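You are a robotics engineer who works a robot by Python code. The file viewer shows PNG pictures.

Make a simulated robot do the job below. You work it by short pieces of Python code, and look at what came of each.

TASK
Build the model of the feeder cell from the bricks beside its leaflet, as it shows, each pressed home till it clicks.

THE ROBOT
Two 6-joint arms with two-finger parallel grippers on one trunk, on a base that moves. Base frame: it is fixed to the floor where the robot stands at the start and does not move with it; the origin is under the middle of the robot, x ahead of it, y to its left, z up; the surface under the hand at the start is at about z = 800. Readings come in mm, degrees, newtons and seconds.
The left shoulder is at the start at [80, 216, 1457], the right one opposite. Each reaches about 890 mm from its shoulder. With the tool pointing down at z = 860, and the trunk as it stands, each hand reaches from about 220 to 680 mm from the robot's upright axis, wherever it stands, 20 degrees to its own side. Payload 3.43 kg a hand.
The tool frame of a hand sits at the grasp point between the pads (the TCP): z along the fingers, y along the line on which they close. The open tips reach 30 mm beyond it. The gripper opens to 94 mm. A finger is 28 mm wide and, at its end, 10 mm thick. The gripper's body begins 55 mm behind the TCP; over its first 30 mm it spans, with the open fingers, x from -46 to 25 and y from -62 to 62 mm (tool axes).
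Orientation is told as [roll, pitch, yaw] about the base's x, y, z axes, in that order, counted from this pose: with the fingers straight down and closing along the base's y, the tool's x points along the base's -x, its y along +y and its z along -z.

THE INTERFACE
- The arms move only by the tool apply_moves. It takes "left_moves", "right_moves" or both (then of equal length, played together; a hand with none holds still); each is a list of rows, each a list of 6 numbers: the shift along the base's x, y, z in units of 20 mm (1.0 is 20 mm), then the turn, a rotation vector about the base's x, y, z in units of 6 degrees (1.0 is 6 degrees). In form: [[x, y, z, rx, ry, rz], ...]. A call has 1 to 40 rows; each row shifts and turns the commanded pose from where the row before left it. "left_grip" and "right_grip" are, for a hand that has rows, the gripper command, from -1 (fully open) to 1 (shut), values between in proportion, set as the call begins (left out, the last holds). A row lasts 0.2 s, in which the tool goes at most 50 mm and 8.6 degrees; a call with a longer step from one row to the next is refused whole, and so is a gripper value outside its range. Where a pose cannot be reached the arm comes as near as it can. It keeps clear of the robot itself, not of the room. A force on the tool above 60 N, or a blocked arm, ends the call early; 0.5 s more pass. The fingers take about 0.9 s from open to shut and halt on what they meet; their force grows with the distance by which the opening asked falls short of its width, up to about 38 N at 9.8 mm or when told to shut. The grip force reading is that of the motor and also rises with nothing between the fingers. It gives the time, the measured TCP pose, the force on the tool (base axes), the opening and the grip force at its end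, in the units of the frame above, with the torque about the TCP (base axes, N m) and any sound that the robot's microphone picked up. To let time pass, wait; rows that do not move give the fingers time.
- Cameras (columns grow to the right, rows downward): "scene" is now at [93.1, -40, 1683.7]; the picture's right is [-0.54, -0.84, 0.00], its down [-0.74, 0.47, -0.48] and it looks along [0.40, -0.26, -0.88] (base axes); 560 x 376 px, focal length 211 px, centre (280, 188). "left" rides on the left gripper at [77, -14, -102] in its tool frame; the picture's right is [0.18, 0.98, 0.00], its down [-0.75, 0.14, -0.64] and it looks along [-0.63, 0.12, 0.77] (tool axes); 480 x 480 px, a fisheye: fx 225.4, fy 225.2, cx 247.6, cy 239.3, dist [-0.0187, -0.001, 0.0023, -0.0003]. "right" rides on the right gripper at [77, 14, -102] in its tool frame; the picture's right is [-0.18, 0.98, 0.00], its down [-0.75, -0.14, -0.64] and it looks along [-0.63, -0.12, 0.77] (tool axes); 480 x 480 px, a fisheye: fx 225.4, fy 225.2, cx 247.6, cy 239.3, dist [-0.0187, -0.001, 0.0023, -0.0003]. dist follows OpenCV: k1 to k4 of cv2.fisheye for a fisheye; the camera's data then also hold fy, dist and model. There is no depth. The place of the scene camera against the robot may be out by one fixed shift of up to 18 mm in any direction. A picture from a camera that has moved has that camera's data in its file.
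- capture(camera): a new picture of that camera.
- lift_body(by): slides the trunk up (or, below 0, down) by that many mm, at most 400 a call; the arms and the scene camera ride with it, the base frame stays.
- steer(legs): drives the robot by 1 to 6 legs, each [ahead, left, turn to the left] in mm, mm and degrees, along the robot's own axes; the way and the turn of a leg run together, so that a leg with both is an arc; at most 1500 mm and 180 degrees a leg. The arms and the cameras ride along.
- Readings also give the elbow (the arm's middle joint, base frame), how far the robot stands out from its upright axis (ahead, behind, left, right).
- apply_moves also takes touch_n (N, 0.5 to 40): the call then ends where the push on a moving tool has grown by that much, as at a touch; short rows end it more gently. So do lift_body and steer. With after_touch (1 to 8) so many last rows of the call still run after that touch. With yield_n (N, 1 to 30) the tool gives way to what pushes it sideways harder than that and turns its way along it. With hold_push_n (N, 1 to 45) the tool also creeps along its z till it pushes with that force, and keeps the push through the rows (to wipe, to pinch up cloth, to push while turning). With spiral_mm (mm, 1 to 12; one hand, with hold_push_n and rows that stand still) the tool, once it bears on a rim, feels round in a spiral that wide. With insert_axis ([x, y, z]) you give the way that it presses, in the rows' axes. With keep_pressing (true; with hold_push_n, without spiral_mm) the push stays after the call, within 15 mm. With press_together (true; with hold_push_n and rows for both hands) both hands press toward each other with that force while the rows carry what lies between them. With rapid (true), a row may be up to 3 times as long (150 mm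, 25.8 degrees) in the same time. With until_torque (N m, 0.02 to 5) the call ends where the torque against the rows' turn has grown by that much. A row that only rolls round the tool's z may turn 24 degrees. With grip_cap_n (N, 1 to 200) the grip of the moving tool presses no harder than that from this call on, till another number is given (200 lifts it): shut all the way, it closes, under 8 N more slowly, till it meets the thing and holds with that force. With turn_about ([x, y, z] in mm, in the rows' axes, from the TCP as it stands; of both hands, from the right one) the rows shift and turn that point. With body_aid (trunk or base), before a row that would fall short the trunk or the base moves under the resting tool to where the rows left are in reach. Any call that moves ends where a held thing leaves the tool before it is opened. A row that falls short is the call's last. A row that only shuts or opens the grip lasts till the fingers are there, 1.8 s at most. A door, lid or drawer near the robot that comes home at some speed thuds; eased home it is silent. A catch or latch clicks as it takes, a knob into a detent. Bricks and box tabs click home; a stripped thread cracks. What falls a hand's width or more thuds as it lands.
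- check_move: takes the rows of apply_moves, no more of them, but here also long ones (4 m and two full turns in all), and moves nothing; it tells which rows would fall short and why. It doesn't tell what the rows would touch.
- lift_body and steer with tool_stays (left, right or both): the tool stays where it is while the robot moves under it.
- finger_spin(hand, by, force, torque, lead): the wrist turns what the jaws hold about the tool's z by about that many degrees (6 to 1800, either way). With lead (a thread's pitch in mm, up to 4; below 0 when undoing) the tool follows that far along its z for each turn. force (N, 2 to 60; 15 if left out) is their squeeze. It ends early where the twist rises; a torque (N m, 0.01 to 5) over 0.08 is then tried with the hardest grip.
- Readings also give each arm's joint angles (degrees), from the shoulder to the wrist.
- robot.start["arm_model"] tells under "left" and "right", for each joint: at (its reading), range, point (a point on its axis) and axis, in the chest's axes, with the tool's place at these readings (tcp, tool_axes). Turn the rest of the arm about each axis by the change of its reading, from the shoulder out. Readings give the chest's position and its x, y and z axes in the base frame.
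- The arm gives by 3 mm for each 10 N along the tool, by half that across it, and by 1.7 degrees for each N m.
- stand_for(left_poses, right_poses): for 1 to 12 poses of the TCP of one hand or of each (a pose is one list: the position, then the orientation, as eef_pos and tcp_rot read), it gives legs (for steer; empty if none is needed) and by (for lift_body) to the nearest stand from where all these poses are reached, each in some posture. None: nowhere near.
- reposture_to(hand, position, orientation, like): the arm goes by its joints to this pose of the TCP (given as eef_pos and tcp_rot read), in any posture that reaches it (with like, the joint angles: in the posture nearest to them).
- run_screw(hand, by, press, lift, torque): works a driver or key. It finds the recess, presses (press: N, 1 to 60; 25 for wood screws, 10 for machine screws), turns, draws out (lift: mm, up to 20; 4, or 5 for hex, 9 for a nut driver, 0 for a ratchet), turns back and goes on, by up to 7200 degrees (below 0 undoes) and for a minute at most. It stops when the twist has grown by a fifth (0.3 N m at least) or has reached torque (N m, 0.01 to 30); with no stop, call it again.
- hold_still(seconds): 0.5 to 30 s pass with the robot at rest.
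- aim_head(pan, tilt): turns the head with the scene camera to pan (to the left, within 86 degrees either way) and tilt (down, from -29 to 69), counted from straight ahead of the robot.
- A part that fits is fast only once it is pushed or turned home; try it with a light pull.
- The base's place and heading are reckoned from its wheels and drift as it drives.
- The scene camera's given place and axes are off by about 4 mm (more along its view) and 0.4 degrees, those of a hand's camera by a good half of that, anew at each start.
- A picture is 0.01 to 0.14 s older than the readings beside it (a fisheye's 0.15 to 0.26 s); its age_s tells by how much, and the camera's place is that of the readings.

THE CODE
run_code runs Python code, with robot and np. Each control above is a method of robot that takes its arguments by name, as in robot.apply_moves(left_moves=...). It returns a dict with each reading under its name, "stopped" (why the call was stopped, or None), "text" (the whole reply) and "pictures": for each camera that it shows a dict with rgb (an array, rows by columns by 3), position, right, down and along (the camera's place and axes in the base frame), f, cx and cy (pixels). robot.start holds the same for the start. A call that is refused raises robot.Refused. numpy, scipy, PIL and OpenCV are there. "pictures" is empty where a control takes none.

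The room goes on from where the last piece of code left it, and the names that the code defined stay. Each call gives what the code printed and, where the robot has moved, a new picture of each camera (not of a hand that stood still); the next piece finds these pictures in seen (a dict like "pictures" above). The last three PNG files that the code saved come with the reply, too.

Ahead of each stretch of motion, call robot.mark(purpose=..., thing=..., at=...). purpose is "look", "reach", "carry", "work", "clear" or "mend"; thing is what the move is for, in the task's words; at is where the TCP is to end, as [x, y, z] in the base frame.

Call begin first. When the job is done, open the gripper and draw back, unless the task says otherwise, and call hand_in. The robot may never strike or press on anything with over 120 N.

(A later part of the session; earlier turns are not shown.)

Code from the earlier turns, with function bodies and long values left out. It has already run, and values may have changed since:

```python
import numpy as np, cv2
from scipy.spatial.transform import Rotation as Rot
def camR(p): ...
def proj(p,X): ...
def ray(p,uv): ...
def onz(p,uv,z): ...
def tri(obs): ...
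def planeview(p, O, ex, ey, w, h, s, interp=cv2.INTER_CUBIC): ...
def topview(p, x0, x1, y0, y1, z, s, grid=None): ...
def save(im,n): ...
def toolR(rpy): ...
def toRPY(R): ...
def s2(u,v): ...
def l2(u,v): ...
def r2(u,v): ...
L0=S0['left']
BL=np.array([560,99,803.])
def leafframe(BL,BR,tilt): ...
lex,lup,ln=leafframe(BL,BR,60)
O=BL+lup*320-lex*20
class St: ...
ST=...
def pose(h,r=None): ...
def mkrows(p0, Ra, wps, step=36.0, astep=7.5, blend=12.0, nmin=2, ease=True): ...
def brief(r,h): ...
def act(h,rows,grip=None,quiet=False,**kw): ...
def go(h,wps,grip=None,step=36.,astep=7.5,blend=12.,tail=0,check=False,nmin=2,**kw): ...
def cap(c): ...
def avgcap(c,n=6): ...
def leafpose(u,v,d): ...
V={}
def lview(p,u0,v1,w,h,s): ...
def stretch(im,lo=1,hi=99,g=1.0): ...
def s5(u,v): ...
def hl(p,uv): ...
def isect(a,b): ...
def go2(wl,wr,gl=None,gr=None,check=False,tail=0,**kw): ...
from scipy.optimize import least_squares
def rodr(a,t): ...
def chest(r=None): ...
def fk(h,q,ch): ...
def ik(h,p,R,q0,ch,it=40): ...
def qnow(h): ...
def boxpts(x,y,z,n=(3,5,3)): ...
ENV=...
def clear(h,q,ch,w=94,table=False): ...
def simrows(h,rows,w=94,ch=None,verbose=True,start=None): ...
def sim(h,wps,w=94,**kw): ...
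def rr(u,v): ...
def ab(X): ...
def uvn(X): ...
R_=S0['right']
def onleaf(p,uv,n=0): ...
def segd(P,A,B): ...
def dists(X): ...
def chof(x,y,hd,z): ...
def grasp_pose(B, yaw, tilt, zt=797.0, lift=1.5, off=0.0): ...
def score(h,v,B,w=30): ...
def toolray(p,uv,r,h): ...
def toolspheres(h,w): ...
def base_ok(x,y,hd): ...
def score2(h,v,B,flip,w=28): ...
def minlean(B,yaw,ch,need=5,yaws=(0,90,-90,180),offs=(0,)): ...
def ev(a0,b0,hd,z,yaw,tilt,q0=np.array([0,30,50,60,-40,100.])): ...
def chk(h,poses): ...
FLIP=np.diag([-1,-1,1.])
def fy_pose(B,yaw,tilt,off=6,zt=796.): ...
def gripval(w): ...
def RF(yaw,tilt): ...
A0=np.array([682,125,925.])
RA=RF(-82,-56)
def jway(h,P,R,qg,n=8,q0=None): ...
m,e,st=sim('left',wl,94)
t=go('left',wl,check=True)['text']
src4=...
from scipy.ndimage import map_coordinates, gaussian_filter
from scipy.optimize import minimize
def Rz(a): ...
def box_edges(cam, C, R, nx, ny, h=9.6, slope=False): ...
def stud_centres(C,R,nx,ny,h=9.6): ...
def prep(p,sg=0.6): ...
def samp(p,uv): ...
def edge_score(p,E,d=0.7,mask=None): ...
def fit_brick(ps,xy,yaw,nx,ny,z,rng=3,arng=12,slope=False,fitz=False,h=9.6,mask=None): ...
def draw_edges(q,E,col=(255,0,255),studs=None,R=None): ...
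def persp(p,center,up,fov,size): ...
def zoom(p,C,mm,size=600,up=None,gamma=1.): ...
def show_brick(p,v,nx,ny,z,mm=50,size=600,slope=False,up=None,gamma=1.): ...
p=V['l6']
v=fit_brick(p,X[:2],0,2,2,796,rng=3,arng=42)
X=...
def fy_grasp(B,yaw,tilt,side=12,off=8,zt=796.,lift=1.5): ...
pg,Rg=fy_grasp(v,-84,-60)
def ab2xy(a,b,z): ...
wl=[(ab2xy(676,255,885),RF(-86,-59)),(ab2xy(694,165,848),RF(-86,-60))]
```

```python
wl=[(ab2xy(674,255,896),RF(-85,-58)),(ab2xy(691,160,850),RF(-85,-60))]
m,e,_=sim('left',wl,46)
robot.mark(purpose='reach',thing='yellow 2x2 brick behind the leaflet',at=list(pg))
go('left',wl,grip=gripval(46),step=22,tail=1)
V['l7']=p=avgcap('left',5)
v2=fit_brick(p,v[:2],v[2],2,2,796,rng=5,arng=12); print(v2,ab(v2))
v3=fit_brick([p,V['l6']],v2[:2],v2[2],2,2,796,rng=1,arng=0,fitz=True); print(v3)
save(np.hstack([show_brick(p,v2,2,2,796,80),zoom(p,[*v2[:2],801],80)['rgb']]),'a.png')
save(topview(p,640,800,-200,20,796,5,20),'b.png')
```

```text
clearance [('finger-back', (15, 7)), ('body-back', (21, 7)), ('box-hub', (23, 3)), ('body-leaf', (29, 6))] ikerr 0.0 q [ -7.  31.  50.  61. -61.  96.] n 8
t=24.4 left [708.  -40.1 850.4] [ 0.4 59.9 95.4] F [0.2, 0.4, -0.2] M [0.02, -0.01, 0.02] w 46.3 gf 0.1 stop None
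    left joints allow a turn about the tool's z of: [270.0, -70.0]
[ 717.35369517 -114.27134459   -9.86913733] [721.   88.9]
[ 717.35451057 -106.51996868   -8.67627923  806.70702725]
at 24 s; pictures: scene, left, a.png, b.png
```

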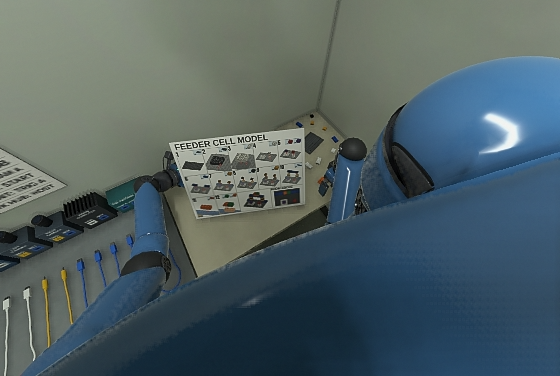

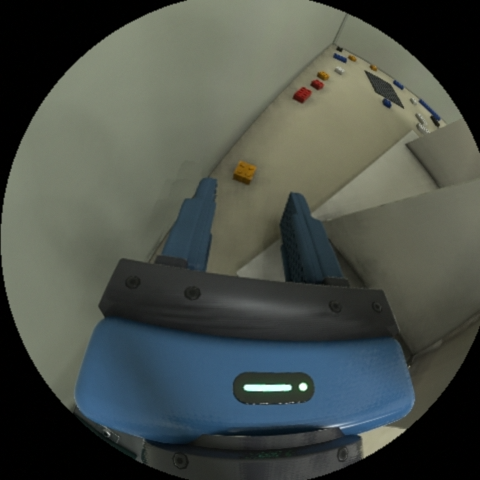

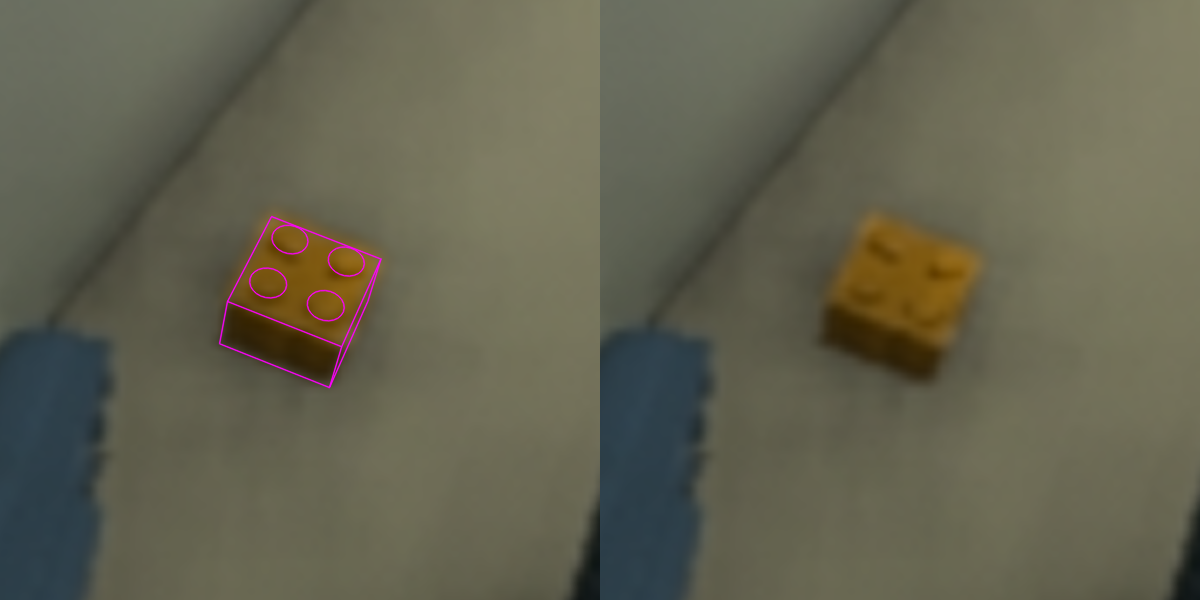

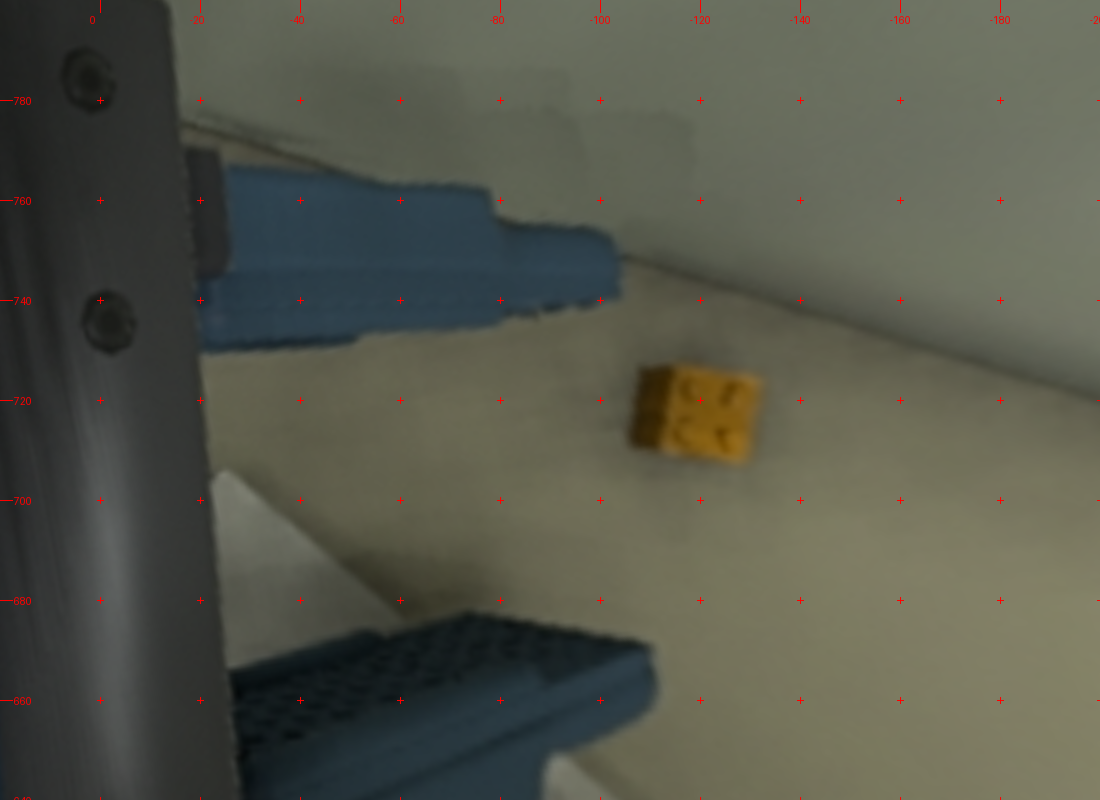

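```python
src5 = r'''
NOM={'left':np.array([77,-14,-102.]),'right':np.array([77,14,-102.])}
def corr(p,c):
    # c: rotation vector (deg) and shift (mm), both in the camera's own axes
    q={k:v for k,v in p.items()}; R=camR(p); R2=Rot.from_rotvec(c[:3],degrees=True).as_matrix()@R
    q['right'],q['down'],q['along']=R2; q['position']=np.asarray(p['position'],float)+R.T@np.asarray(c[3:6]); return q
'''
exec(src5)
# patch matches between flattened views of the leaflet
names=['L0','l1','l2','l3','l4']; V['L0']=L0; s=3
flat={n:cv2.cvtColor(planeview(V[n],O,lex,-lup,460,340,s),cv2.COLOR_RGB2GRAY).astype(np.float32) for n in names}
cross=[(u,v) for u in (326,574,824,1078) for v in (152,415,685)]+[(250,100),(470,100),(720,100),(900,100),(200,570),(450,580),(690,580),(940,590),(1180,590),(700,290),(950,320),(1190,320),(760,850),(1130,860),(440,870),(190,850),(200,310),(450,290)]
obs=[]
for (u,w_) in cross:
    got=[]
    for ref in names:
        T=flat[ref][w_-36:w_+36,u-36:u+36]
        if T.min()<8 or T.std()<8: continue
        cur=[]
        for n in names:
            I=flat[n][w_-56:w_+56,u-56:u+56]; M=cv2.matchTemplate(I,T,cv2.TM_CCOEFF_NORMED); _,mx,_,l=cv2.minMaxLoc(M)
            if mx>0.8 and 0<l[0]<40 and 0<l[1]<40:
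                dx=0.5*(M[l[1],l[0]-1]-M[l[1],l[0]+1])/(M[l[1],l[0]-1]-2*mx+M[l[1],l[0]+1]); dy=0.5*(M[l[1]-1,l[0]]-M[l[1]+1,l[0]])/(M[l[1]-1,l[0]]-2*mx+M[l[1]+1,l[0]])
                X=O+lex*(u+l[0]+dx-20)/s-lup*(w_+l[1]+dy-20)/s; cur.append((n,proj(V[n],X)))
        if len(cur)>len(got): got=cur
    if len(got)>1: obs.append(got)
print(len(obs),sum(len(o) for o in obs))
def res(x):
    P={n:corr(V[n],x[:6]) for n in names}; nn=ln+x[6]*lex+x[7]*lup; P0=BL+x[8]*ln; out=[]
    for o in obs:
        Xs=[]
        for n,uv in o:
            d=ray(P[n],uv); c=P[n]['position']; Xs.append(c+d*((P0-c)@nn)/(d@nn))
        Xs=np.array(Xs); out+=list((Xs-Xs.mean(0)).ravel()/0.6)
    return np.array(out+list(x[:3]/0.25)+list(x[3:6]/2.2))
rs=least_squares(res,np.zeros(9),loss='soft_l1'); print(np.round(rs.x,3),np.std(res(np.zeros(9))),np.std(rs.fun)); print(np.sqrt(np.diag(np.linalg.inv(rs.jac.T@rs.jac))).round(2))
CL=rs.x[:6]
for n in ('l6','l7'):
    for z in (796,800): print(n,z,fit_brick(corr(V[n],CL),(718,-116),-9,2,2,z,rng=5,arng=0))
save(cv2.resize(V['l7']['rgb'][150:290,170:330],None,fx=8,fy=8,interpolation=cv2.INTER_CUBIC),'a.png')
```

```text
19 57
[-0.466  0.035  0.103 -0.386  2.287  1.194 -0.022  0.011  1.358] 2.6904610169795253 0.8576440087775707
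[0.12 0.06 0.04 1.88 1.71 0.36 0.   0.   1.53]
l6 796 [ 719.09597607 -120.42436489   -8.49800264]
l6 800 [ 718.65003777 -115.76286779   -8.67426949]
l7 796 [ 717.75714914 -112.99540056   -9.35266744]
l7 800 [ 717.83516608 -110.01888245   -9.19192568]
at 24 s; pictures: a.png
```

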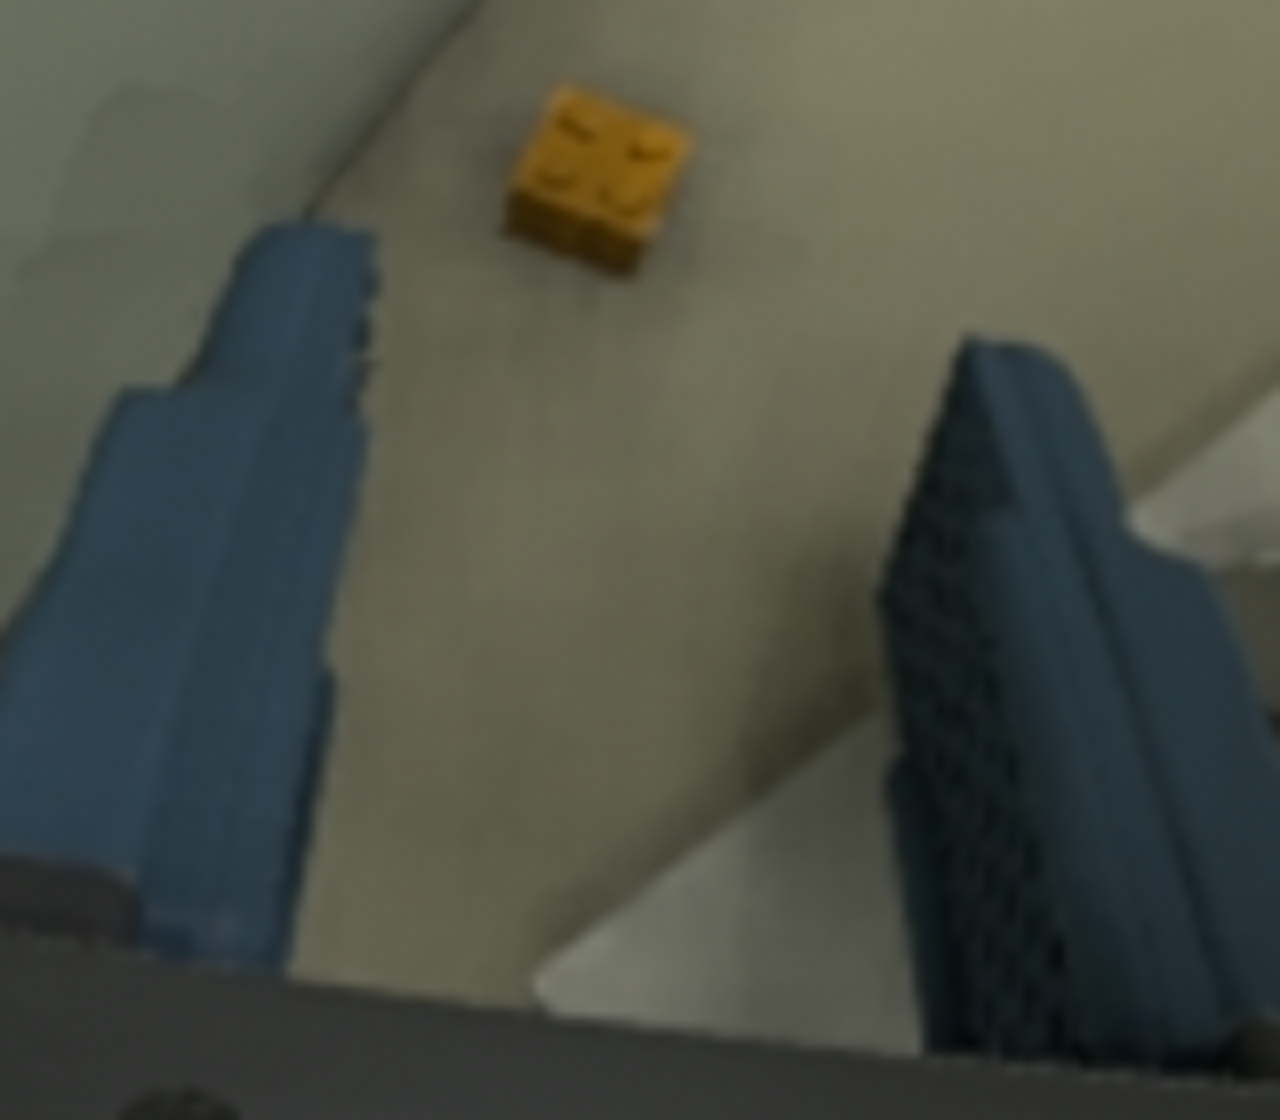

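```python
p=V['l7']; pp,RR=pose('left')
def f8(u,v): return np.array([170+(u+.5)/8-.5,150+(v+.5)/8-.5])
for c in (np.zeros(6),CL):
  q=corr(p,c)
  for n,uv,y in [('near+',(375,232),-23.15),('far+',(968,337),23.15),('far-',(880,595),23.15)]:
    o=RR.T@(q['position']-pp); d=RR.T@ray(q,f8(*uv)); print(n,np.round(o+d*(y-o[1])/d[1],1),np.round(o+d*(30-o[2])/d[2],1))
print(fit_brick(p,(717.3,-114),-9,2,2,796,rng=1,arng=0,fitz=True))
for n,uv in [('w1',(310,215)),('w2',(470,10))]: print(ab(onz(p,f8(*uv),796)),ab(onz(p,f8(*uv),802)))
```

```text
near+ [ 14.2 -23.2  26.5] [ 12.6 -23.4  30. ]
far+ [16.8 23.2 20.3] [12.2 26.1 30. ]
far- [-9.1 23.2 21.2] [-15.1  25.9  30. ]
near+ [ 14.4 -23.2  22.6] [ 11.  -23.6  30. ]
far+ [14.9 23.2 21.1] [10.8 25.9 30. ]
far- [-11.1  23.2  22.1] [-16.4  25.5  30. ]
[ 717.41073711 -113.1829557    -9.46209091  797.48753814]
[748.2 106.6] [746.  110.3]
[748.1  69. ] [745.9  74. ]
at 24 s; pictures: none, as the robot has not moved
```

```python
B=np.array([718.6,-113.5])
pg,Rg=fy_grasp(B,-85,-60,side=11.5,off=10,zt=796,lift=0)
print(pg); ENV['back']=748.7
p0,Ra=pose('left')
rows=mkrows(p0,Ra,[(pg+[0,0,7],Rg)],step=8,ease=False)
simrows('left',rows,46)
rows+=[[0,0,-1.5/20,0,0,0]]*8+[[0,0,1.5/20,0,0,0]]
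robot.mark(purpose='reach',thing='yellow 2x2 brick behind the leaflet',at=list(pg))
r=act('left',rows,touch_n=3,after_touch=1)
V['l8']=p=avgcap('left',4)
save(cv2.resize(p['rgb'][150:290,170:330],None,fx=8,fy=8,interpolation=cv2.INTER_CUBIC),'a.png')
```

```text
[705.75094578 -98.58234055 823.12435565]
clearance [('finger-back', (1, 7)), ('body-back', (7, 7)), ('body-strut', (18, 7)), ('fore-leaf', (20, 7))] ikerr 0.0 q [-13.  41.  27.  69. -50.  85.] n 8
t=29.3 left [704.9 -97.7 827.2] [-0.2 60.3 94.9] F [1.0, 0.3, 0.1] M [0.0, 0.02, 0.02] w 46.3 gf 0.1 stop None
    left joints allow a turn about the tool's z of: [250.0, -80.0] | a touch in row 13; it went on from row 17
at 29 s; pictures: scene, left, a.png
```

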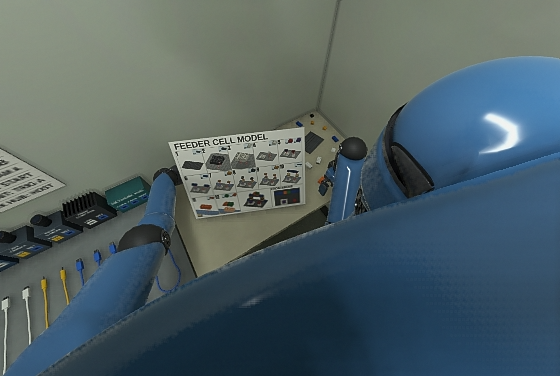

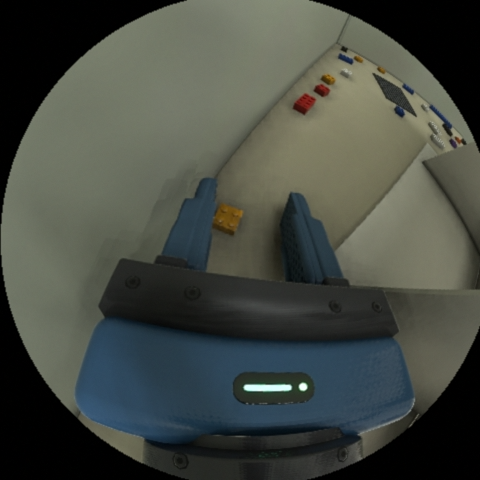

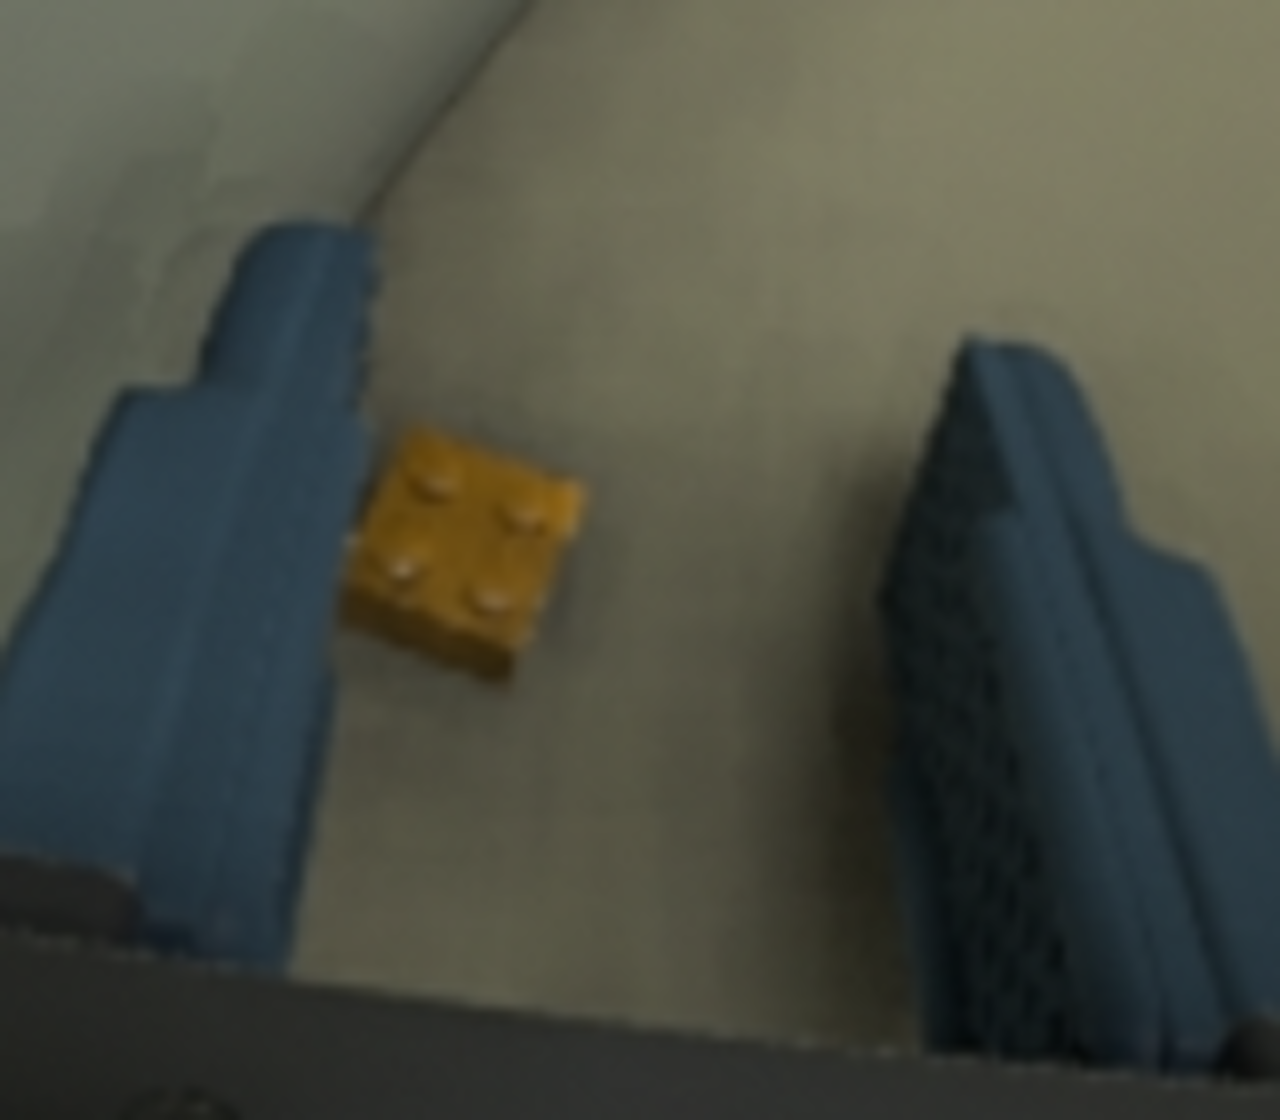

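```python
r=act('left',[[0.]*6]*2,grip=1,grip_cap_n=25)
V['l9']=p=avgcap('left',4)
save(cv2.resize(p['rgb'][150:290,170:330],None,fx=8,fy=8,interpolation=cv2.INTER_CUBIC),'a.png')
```

```text
t=31.3 left [705.  -96.6 828. ] [-0.1 60.3 94.9] F [0.1, -0.3, 1.4] M [-0.01, -0.04, 0.01] w 14.9 gf 23.8 stop None
    left joints allow a turn about the tool's z of: [250.0, -80.0]
at 31 s; pictures: scene, left, a.png
```

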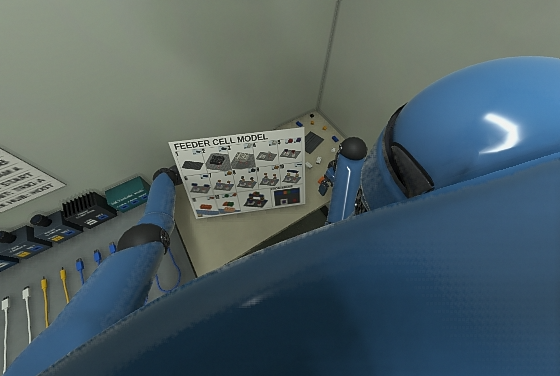

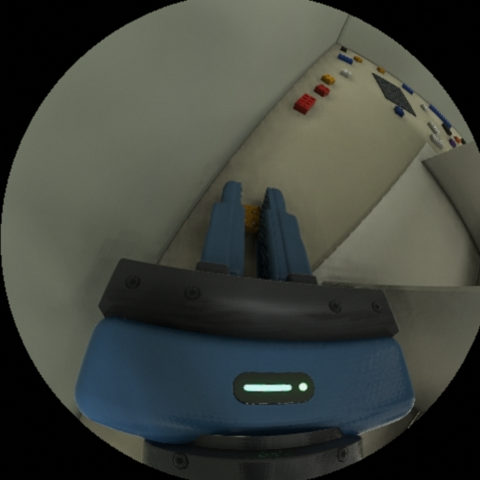

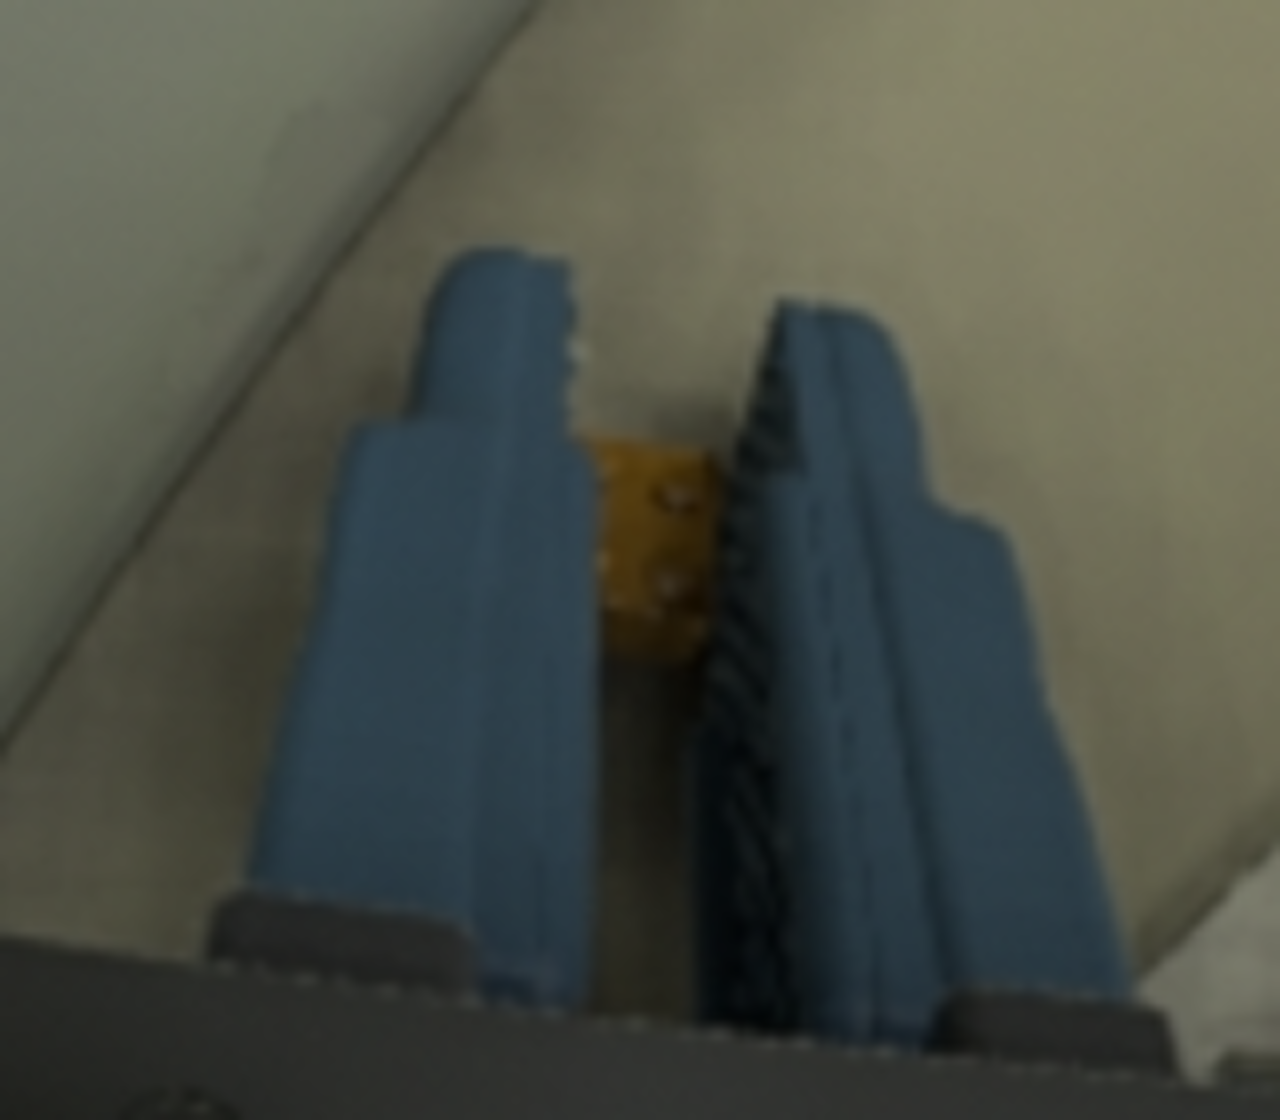

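```python
p0,Ra=pose('left')
w1=[(p0+[-3,8,9],Ra),(ab2xy(689,160,852),RF(-85,-60)),(ab2xy(672,255,898),RF(-85,-58)),(ab2xy(630,305,925),RF(-80,-57)),(ab2xy(520,335,935),RF(-70,-58)),(ab2xy(400,310,925),RF(-62,-60))]
rows=mkrows(p0,Ra,w1,step=24,blend=6); m,e,_=simrows('left',rows,16); t=robot.check_move(left_moves=rows)['text']; print(t)
if 'every' in t and m>5:
    robot.mark(purpose='carry',thing='yellow 2x2 brick',at=list(w1[-1][0]))
    act('left',rows)
```

```text
clearance [('body-back', (11, 0)), ('finger-back', (19, 0)), ('body-strut', (19, 0)), ('box-hub', (25, 7))] ikerr 0.0 q [ 16. -29. 131.  53. -73. 116.] n 23
every row is in reach
t=37.0 left [471.5 186.3 924.6] [-1.000e-01  5.960e+01  1.175e+02] F [-0.1, 0.3, 0.6] M [0.01, 0.02, 0.01] w 14.9 gf 24.0 stop None
    left joints allow a turn about the tool's z of: [280.0, -50.0]
at 37 s; pictures: scene, left
```

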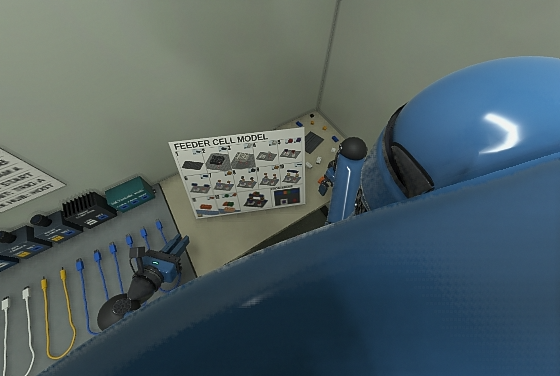

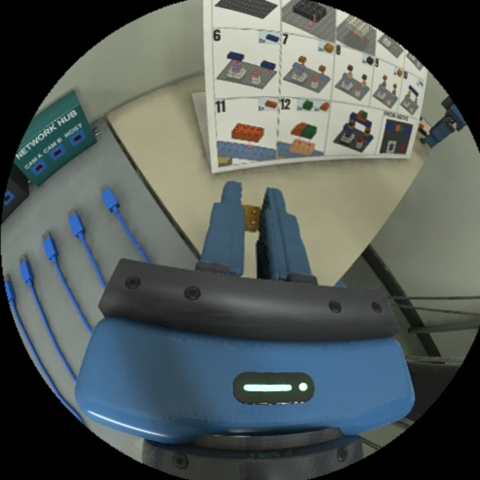

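```python
V['l10']=avgcap('left',4)
save(np.vstack([lview(V['l10'],0,100,180,105,7),lview(V['l10'],0,190,180,95,7)]),'a.png')
V['R0']=R_
BR_={'blackA':((291,-486),102,4,2,['R0','r2']),'blackB':((245,-438),7,4,2,['R0','r2']),'whiteA':((396,-375),-3,4,2,['R0','r2','r1']),'whiteB':((378,-425),114,4,2,['R0','r2']),
'w2A':((364,-516),20,2,2,['R0','r2']),'w2B':((596,-440),-27,2,2,['r1']),'purple':((304,-430),0,2,2,['R0','r2']),'red':((649,-329),-27,2,2,['r1']),
'blueA':((396,-575),-18,4,2,['R0']),'blueB':((583,-537),-4,4,2,['R0','r1']),'yel1':((473,-598),10,2,2,['R0']),'yel2':((539,-587),-52,2,2,['R0']),'yel3':((636,-376),-36,2,2,['r1']),
'k2A':((202,-502),-25,2,2,['R0','r2']),'k2B':((569,-626),-14,2,2,['R0']),'beam':((283,-548),-28,10,2,['R0','r2']),'orange':((309,-352),90,4,2,['R0','r2']),'green':((245,-377),40,2,2,['R0','r2']),'slope':((247,-481),0,2,2,['R0','r2']),
'spareB':((495,-391),0,2,2,['r1','r2']),'spareR':((671,-278),65,4,2,['r1'])}
BK={}; ims=[]
for k,(xy,yaw,nx,ny,vs) in BR_.items():
    v=fit_brick([V[n] for n in vs],xy,yaw,nx,ny,796.5,rng=2,arng=6); BK[k]=dict(v=v,nx=nx,ny=ny); print(k,np.round(v,1),ab(v))
    ims.append(show_brick(V[vs[0]],v,nx,ny,796.5,50 if nx<6 else 100,200))
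save(np.vstack([np.hstack(ims[i*7:i*7+7]) for i in range(3)]),'b.png')
```

```text
blackA [ 293.  -486.7  104.2] [ 416.4 -386.6]
blackB [ 244.9 -438.3    7.6] [ 356.7 -353.3]
whiteA [ 395.6 -375.3   -7.3] [ 484.1 -251.1]
whiteB [ 378.1 -424.6  113.2] [ 481.  -303.3]
w2A [ 364.5 -515.6   23.2] [ 493.1 -394.5]
w2B [ 595.8 -439.7  -28.9] [ 694.3 -257.5]
purple [ 304.4 -430.2   -4.2] [ 411.7 -329.1]
red [ 648.7 -328.2  -36.3] [ 714.3 -135.7]
blueA [ 395.3 -574.6  -23.4] [ 539.  -442.7]
blueB [ 581.2 -536.1   -8.6] [ 707.1 -354.2]
yel1 [ 471.5 -597.2   11.2] [ 618.5 -443.3]
yel2 [ 537.9 -586.9  -59.6] [ 679.5 -415. ]
yel3 [ 635.1 -375.1  -39.2] [ 714.3 -184.5]
k2A [ 201.8 -503.   -26.2] [ 333.3 -427.5]
k2B [ 568.7 -624.6  -15.8] [ 719.5 -442.8]
beam [ 282.5 -548.   -26.9] [ 423.3 -448.4]
orange [ 309.7 -351.3   90.4] [ 394.9 -251.9]
green [ 245.5 -376.    51.9] [ 340.1 -293.4]
slope [ 246.8 -482.3  -13.6] [ 370.8 -395.1]
spareB [ 494.2 -389.3   -2.3] [ 582.7 -237.3]
spareR [ 671.8 -276.9   65.8] [722.3 -80. ]
at 37 s; pictures: a.png, b.png
```

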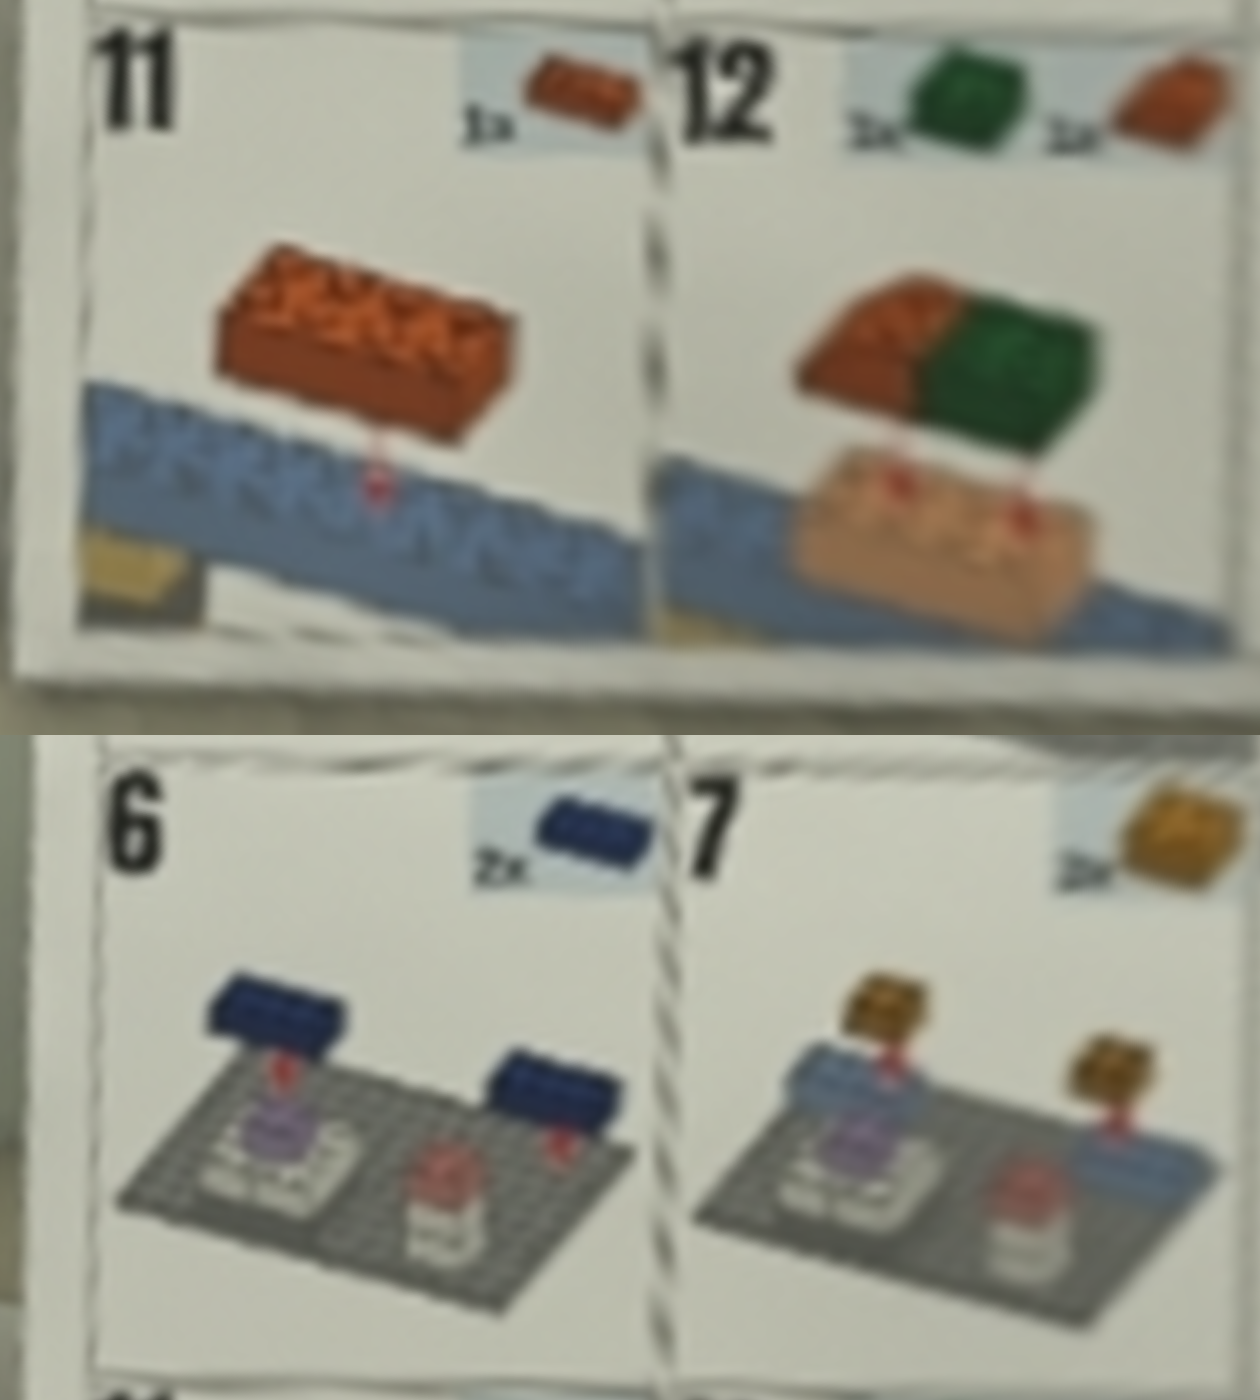

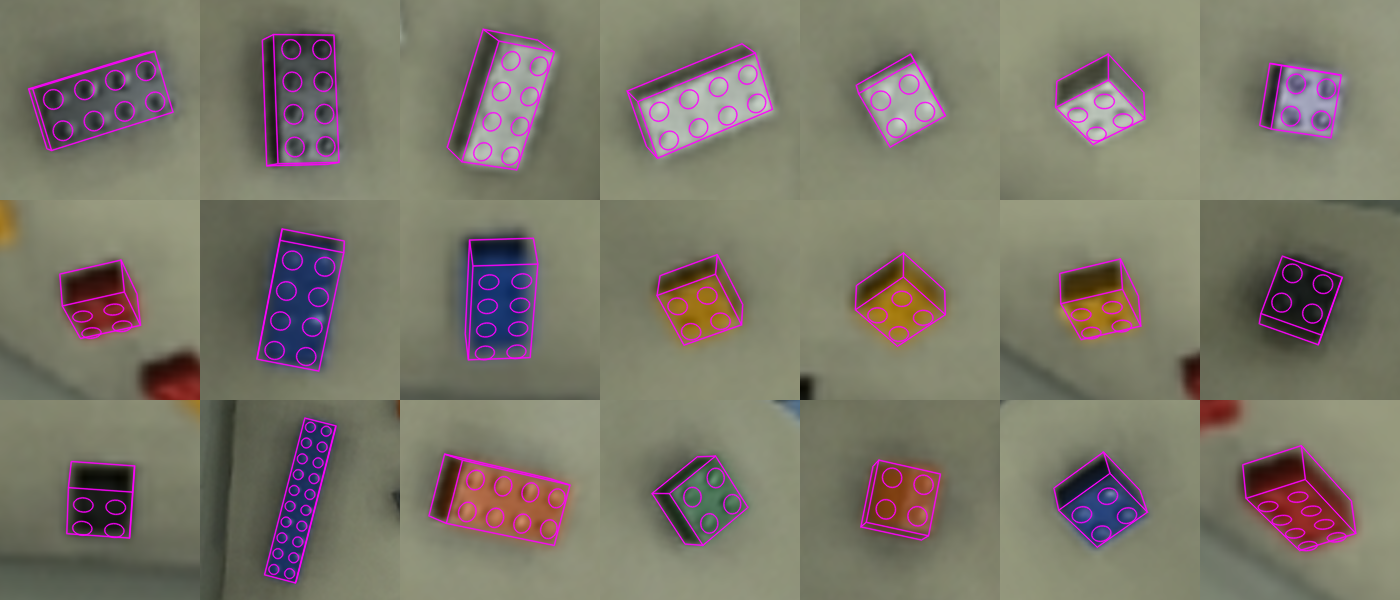

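```python
ENV['back']=746.; ENV['zt']=797.
c0=chof(0,0,0,1457)
for P in [(250,-280),(280,-280),(280,-340),(190,-220),(305,-420),(220,-280)]:
    q,e=ik('right',np.array([*P,830.]),toolR([0,0,0]),np.array([0,0,100,0,-90,0.]),c0); print(P,np.round(fk('right',q,c0)[2][3]),np.round(q))
def elbow_local(q): return fk('right',q,chof(0,0,0,0))[2][3]
def best_for(k,a0,b0,hd,zs,tilts,need=6):
    xy=a0*ENV['a']+b0*ENV['b']; v=BK[k]['v']; out=[]
    for z in zs:
        ch=chof(xy[0],xy[1],hd,z); best=(-99,)
        yaws=[(v[2]+d+180)%360-180 for d in (0,90,180,270)]; yaws=[y for y in yaws if -125<y<70]
        for yaw in yaws:
            for tilt in tilts:
                p,R=grasp_pose(np.array([v[0],v[1],802]),yaw,tilt,off=-4 if tilt else 0); q,e=ik('right',p,R,np.array([0,20,80,0,-90,-yaw-16]),ch,15)
                if e>1 or q[2]<14: continue
                c=clear('right',q,ch,26,True); m=min(c,key=c.get)
                if c[m]>best[0]: best=(round(c[m]),m,round(yaw),tilt,round(q[2]),tuple(np.round(elbow_local(q)[:2]).astype(int).tolist()))
        out.append((z,best))
    return max(out,key=lambda t:t[1][0])
for a0,b0,hd in [(40,-155,-16),(75,-155,-16),(110,-155,-16)]:
    print('stand',a0,b0,hd)
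    for k in ('red','yel3'): print('  ',k,best_for(k,a0,b0,hd,range(1340,1510,15),(-14,-18)))
    for k in ('green','orange','k2A','blackB','slope','whiteA','beam'): print('  ',k,best_for(k,a0,b0,hd,(1500,),(0,)))
```

```text
(250, -280) [ -39. -170. 1116.] [ 21. -26. 108.   0. -82. -21.]
(280, -280) [ -16. -185. 1107.] [ 18. -22. 106.   0. -84. -18.]
(280, -340) [  14. -175. 1101.] [ 32. -18. 103.   0. -85. -32.]
(190, -220) [-110. -208. 1146.] [  2. -37. 113.   0. -76.  -2.]
(305, -420) [  72. -209. 1093.] [ 42.  -7.  94.   0. -86. -42.]
(220, -280) [ -58. -152. 1126.] [ 25. -31. 111.   0. -80. -25.]
stand 40 -155 -16
   red (1340, (-15, 'body-back', 54, -18, 37, (351, -138)))
   yel3 (1385, (-2, 'fore-leaf', -39, -14, 28, (345, -112)))
   green (1500, (48, 'upper-right', -38, 0, 93, (16, -238)))
   orange (1500, (24, 'body-leaf', 0, 0, 84, (77, -217)))
   k2A (1500, (21, 'box-right', -116, 0, 95, (3, -195)))
   blackB (1500, (66, 'upper-right', 8, 0, 93, (16, -220)))
   slope (1500, (57, 'box-right', -104, 0, 91, (30, -211)))
   whiteA (1500, (15, 'fore-leaf', -7, 0, 69, (159, -190)))
   beam (1500, (-1, 'box-right', -117, 0, 82, (90, -218)))
stand 75 -155 -16
   red (1415, (2, 'box-back', -36, -14, 20, (336, -85)))
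   yel3 (1445, (7, 'box-back', -39, -18, 27, (317, -111)))
   green (1500, (33, 'upper-right', 52, 0, 97, (-10, -253)))
   orange (1500, (24, 'body-leaf', 0, 0, 89, (49, -231)))
   k2A (1500, (21, 'box-right', -116, 0, 98, (-24, -182)))
   blackB (1500, (62, 'upper-right', -82, 0, 97, (-16, -224)))
   slope (1500, (57, 'box-right', -104, 0, 95, (-2, -206)))
   whiteA (1500, (15, 'fore-leaf', -7, 0, 76, (125, -199)))
   beam (1500, (-1, 'box-right', -117, 0, 87, (57, -209)))
stand 110 -155 -16
   red (1460, (7, 'fore-leaf', -36, -18, 26, (298, -90)))
   yel3 (1475, (7, 'box-back', -39, -18, 32, (287, -117)))
   green (1500, (13, 'upper-right', 52, 0, 100, (-32, -273)))
   orange (1500, (24, 'body-leaf', 0, 0, 93, (24, -248)))
   k2A (1500, (21, 'box-right', -116, 0, 101, (-48, -164)))
   blackB (1500, (58, 'upper-right', 8, 0, 100, (-46, -228)))
   slope (1500, (57, 'box-right', -104, 0, 98, (-33, -200)))
   whiteA (1500, (14, 'fore-leaf', -97, 0, 81, (93, -210)))
   beam (1500, (-1, 'box-right', -117, 0, 92, (27, -198)))
at 37 s; pictures: none, as the robot has not moved
```

```python
ch0=chest(); print(ch0[0],ab(np.array(ST.last['robot x, y, heading'][:2])),ST.last['robot x, y, heading'])
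dz=1490-ch0[0][2]; chU=(ch0[0]+[0,0,dz],ch0[1])
pr,Rr=pose('right'); pr=pr+[0,0,dz]
wr=[(ab2xy(352,-160,1010),toolR([0,-2,-2])),(ab2xy(358,-55,985),toolR([0,0,14]))]
rows=mkrows(pr,Rr,wr); m,e,st=simrows('right',rows,94,ch=chU,start=(pr,Rr,qnow('right'))); print(robot.check_move(right_moves=rows)['text'])
D=ab2xy(62,-332,0)
for t in np.linspace(0,1,9):
    ch=(chU[0]+D*t,chU[1]); print(t,[sorted([(round(v),k) for k,v in clear(h,q,ch,46,True).items()])[:2] for h,q in (('left',qnow('left')),('right',st[2]))])
```

```text
[  74.7  159.6 1331.8] [ 27.3 173.6] [74.3, 159.2, -16.3]
clearance [('finger-leaf', (44, 4)), ('finger-strut', (58, 7)), ('body-leaf', (77, 4)), ('box-leaf', (78, 3))] ikerr 0.0 q [   3.  -16.  123.    0. -107.  -33.] n 8
every row is in reach
0.0 [[(211, 'finger-leaf'), (238, 'finger-strut')], [(67, 'finger-leaf'), (69, 'finger-strut')]]
0.125 [[(189, 'finger-leaf'), (206, 'finger-strut')], [(47, 'finger-leaf'), (67, 'finger-strut')]]
0.25 [[(169, 'finger-leaf'), (176, 'finger-strut')], [(28, 'finger-leaf'), (50, 'body-leaf')]]
0.375 [[(149, 'finger-leaf'), (151, 'finger-strut')], [(25, 'finger-leaf'), (34, 'box-leaf')]]
0.5 [[(129, 'finger-leaf'), (131, 'finger-strut')], [(37, 'box-leaf'), (38, 'finger-leaf')]]
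0.625 [[(109, 'finger-leaf'), (121, 'finger-strut')], [(50, 'box-leaf'), (59, 'finger-leaf')]]
0.75 [[(89, 'finger-leaf'), (124, 'finger-strut')], [(70, 'box-leaf'), (84, 'body-leaf')]]
0.875 [[(69, 'finger-leaf'), (109, 'finger-strut')], [(96, 'body-right'), (99, 'cam-right')]]
1.0 [[(49, 'finger-leaf'), (78, 'finger-strut')], [(54, 'body-right'), (58, 'cam-right')]]
at 37 s; pictures: scene
```

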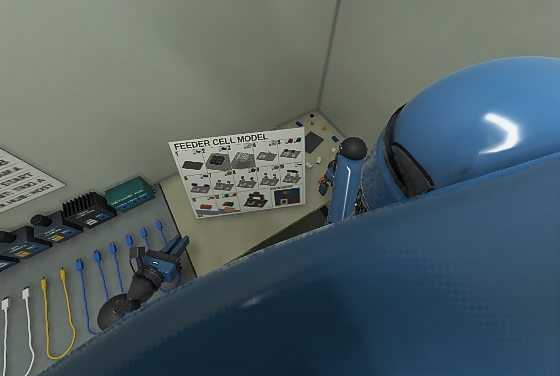

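```python
p=V['r4']=avgcap('right',3)
q=persp(p,ab2xy(250,-300,0),[*ENV['a'],0],80,1000); save(stretch(q['rgb'],0,90,0.7),'a.png')
for uv in [(197,103),(190,125),(170,50),(160,15),(268,50),(275,25)]:
    print(uv,[ab(onz(p,np.array(uv,float),z)) for z in (0,100,200)])
for uv in [(203,99),(185,85),(168,15),(266,45),(272,15)]:
    print('r3',uv,[ab(onz(V['r3'],np.array(uv,float),z)) for z in (0,100,200)])
```

```text
(197, 103) [array([ 341.1, -452.3]), array([ 331.6, -429.7]), array([ 322.2, -407. ])]
(190, 125) [array([ 431. , -508.5]), array([ 412.3, -480.1]), array([ 393.6, -451.7])]
(170, 50) [array([  69. , -502.9]), array([  87.5, -475.1]), array([ 106.1, -447.3])]
(160, 15) [array([-115.2, -506.4]), array([ -77.7, -478.2]), array([ -40.2, -450. ])]
(268, 50) [array([ 168.6, -125.3]), array([ 176.9, -136.3]), array([ 185.2, -147.3])]
(275, 25) [array([ 57.1, -78.6]), array([ 76.8, -94.4]), array([  96.6, -110.2])]
r3 (203, 99) [array([ 338.3, -448.8]), array([ 330. , -429.5]), array([ 321.7, -410.2])]
r3 (185, 85) [array([ 244. , -513.9]), array([ 244.3, -488.7]), array([ 244.5, -463.4])]
r3 (168, 15) [array([-147.5, -506.5]), array([-111.6, -482. ]), array([ -75.6, -457.4])]
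r3 (266, 45) [array([ 129.3, -116.9]), array([ 140. , -127.8]), array([ 150.7, -138.7])]
r3 (272, 15) [array([-25.1, -63.3]), array([ -0.3, -79.1]), array([ 24.4, -94.9])]
at 37 s; pictures: a.png
```

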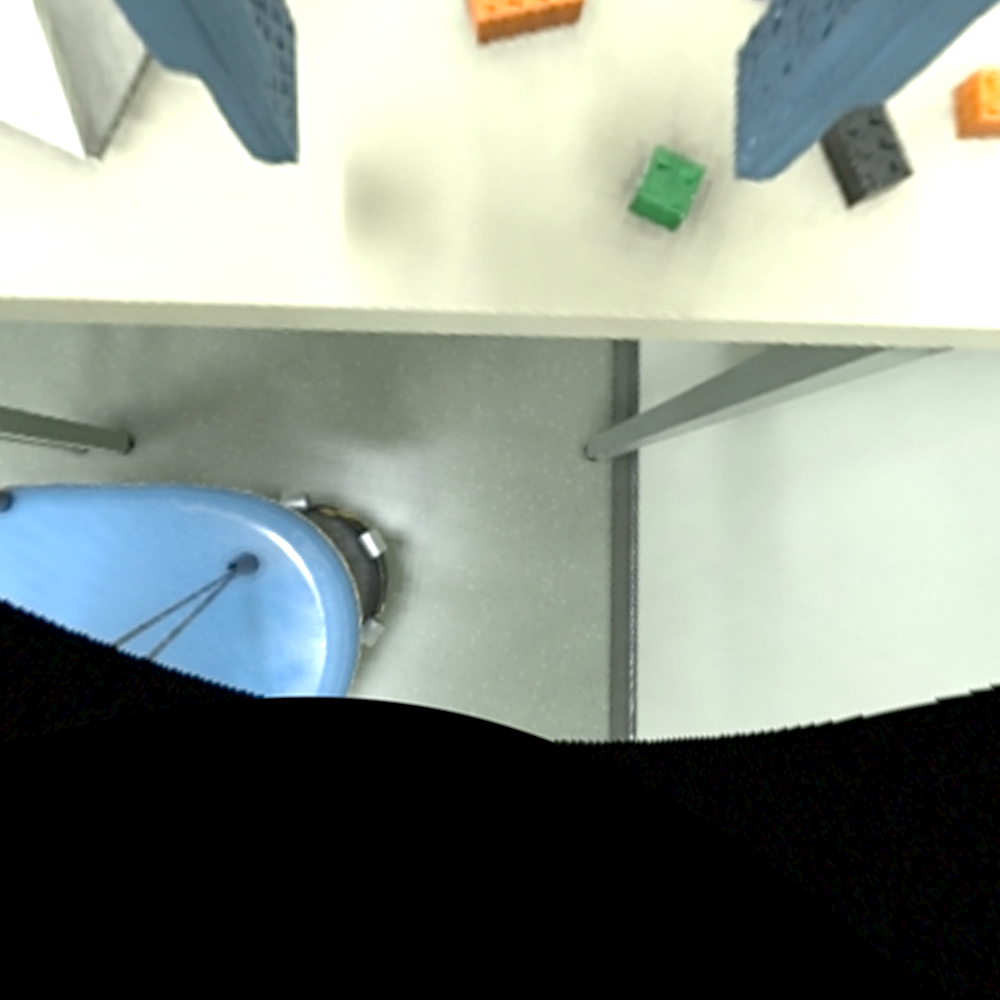

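```python
robot.mark(purpose='reach',thing='first black 2x4 brick',at=[293,-487,985])
r=robot.lift_body(by=float(dz)); ST.last=r
wl=[(ab2xy(352,265,1040),RF(-72,-60))]
wr=[(ab2xy(352,-160,1010),toolR([0,-2,-2])),(ab2xy(356,-58,975),toolR([0,0,14]))]
sim('left',wl,16); sim('right',wr); t=go2(wl,wr,check=True)['text']; print(t)
if 'every' in t:
    go2(wl,wr,gr=gripval(46))
    r=robot.steer(legs=[[0,-190,0],[62,-135,0]]); ST.last=r; print(r['text'])
```

```text
clearance [('finger-leaf', (214, 0)), ('finger-strut', (219, 4)), ('body-leaf', (272, 4)), ('box-leaf', (280, 4))] ikerr 0.0 q [  9. -34. 126.  57. -70. 105.] n 5
clearance [('finger-leaf', (43, 4)), ('finger-strut', (56, 7)), ('body-leaf', (75, 4)), ('box-leaf', (77, 3))] ikerr 0.1 q [   4.  -16.  122.    0. -106.  -34.] n 8
every row is in reach
t=41.4 left [ 414.2  157.1 1038.3] [  0.2  60.2 108.5] F [0.3, -0.8, -0.3] M [-0.02, 0.02, 0.01] w 14.9 gf 24.4 stop None
    left joints allow a turn about the tool's z of: [270.0, -60.0] | right joints allow a turn about the tool's z of: [200.0, -130.0]
t=41.4 right [ 325.1 -155.4  972.8] [-0.2 -0.1 14.1] F [0.0, 0.2, -0.4] M [0.02, 0.02, 0.01] w 46.1 gf 0.1 stop None
    left joints allow a turn about the tool's z of: [270.0, -60.0] | right joints allow a turn about the tool's z of: [200.0, -130.0]
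time: 44.3
left_eef_pos: [379.9, -175.0, 1040.6]
left_tcp_rot: [-0.3, 60.3, 107.7]
left_force: [-0.1, 0.5, -0.1]
left_moment: [-0.03, -0.02, -0.01]
left_gripper_width: 14.9
left_grasp_force: 24.6
left_joint angles: [9.4, -34.2, 0.0, 126.1, 57.1, -69.3, 104.5]
left_elbow: [6.5, 33.2, 1168.9]
right_eef_pos: [290.9, -487.6, 975.9]
right_tcp_rot: [-0.2, -0.2, 13.8]
right_force: [0.5, -0.5, 1.6]
right_moment: [-0.02, 0.0, 0.0]
right_gripper_width: 46.1
right_grasp_force: 0.0
right_joint angles: [3.7, -16.6, 0.0, 122.0, 0.1, -105.2, -33.9]
right_elbow: [-7.0, -381.5, 1130.3]
trunk travel left (down, up): [-820.0, 20.0]
robot x, y, heading: [45.7, -176.1, -16.4]
stands out: [374.0, 399.0, 378.0, 327.0]
chest position: [41.4, -171.1, 1488.6]
chest axes: [[0.9592, -0.2826, 0.0017], [0.2826, 0.9592, -0.003], [-0.0008, 0.0034, 1.0]]
head pan, tilt: [-32.4, 61.3]
at 44 s; pictures: scene, right, left
```

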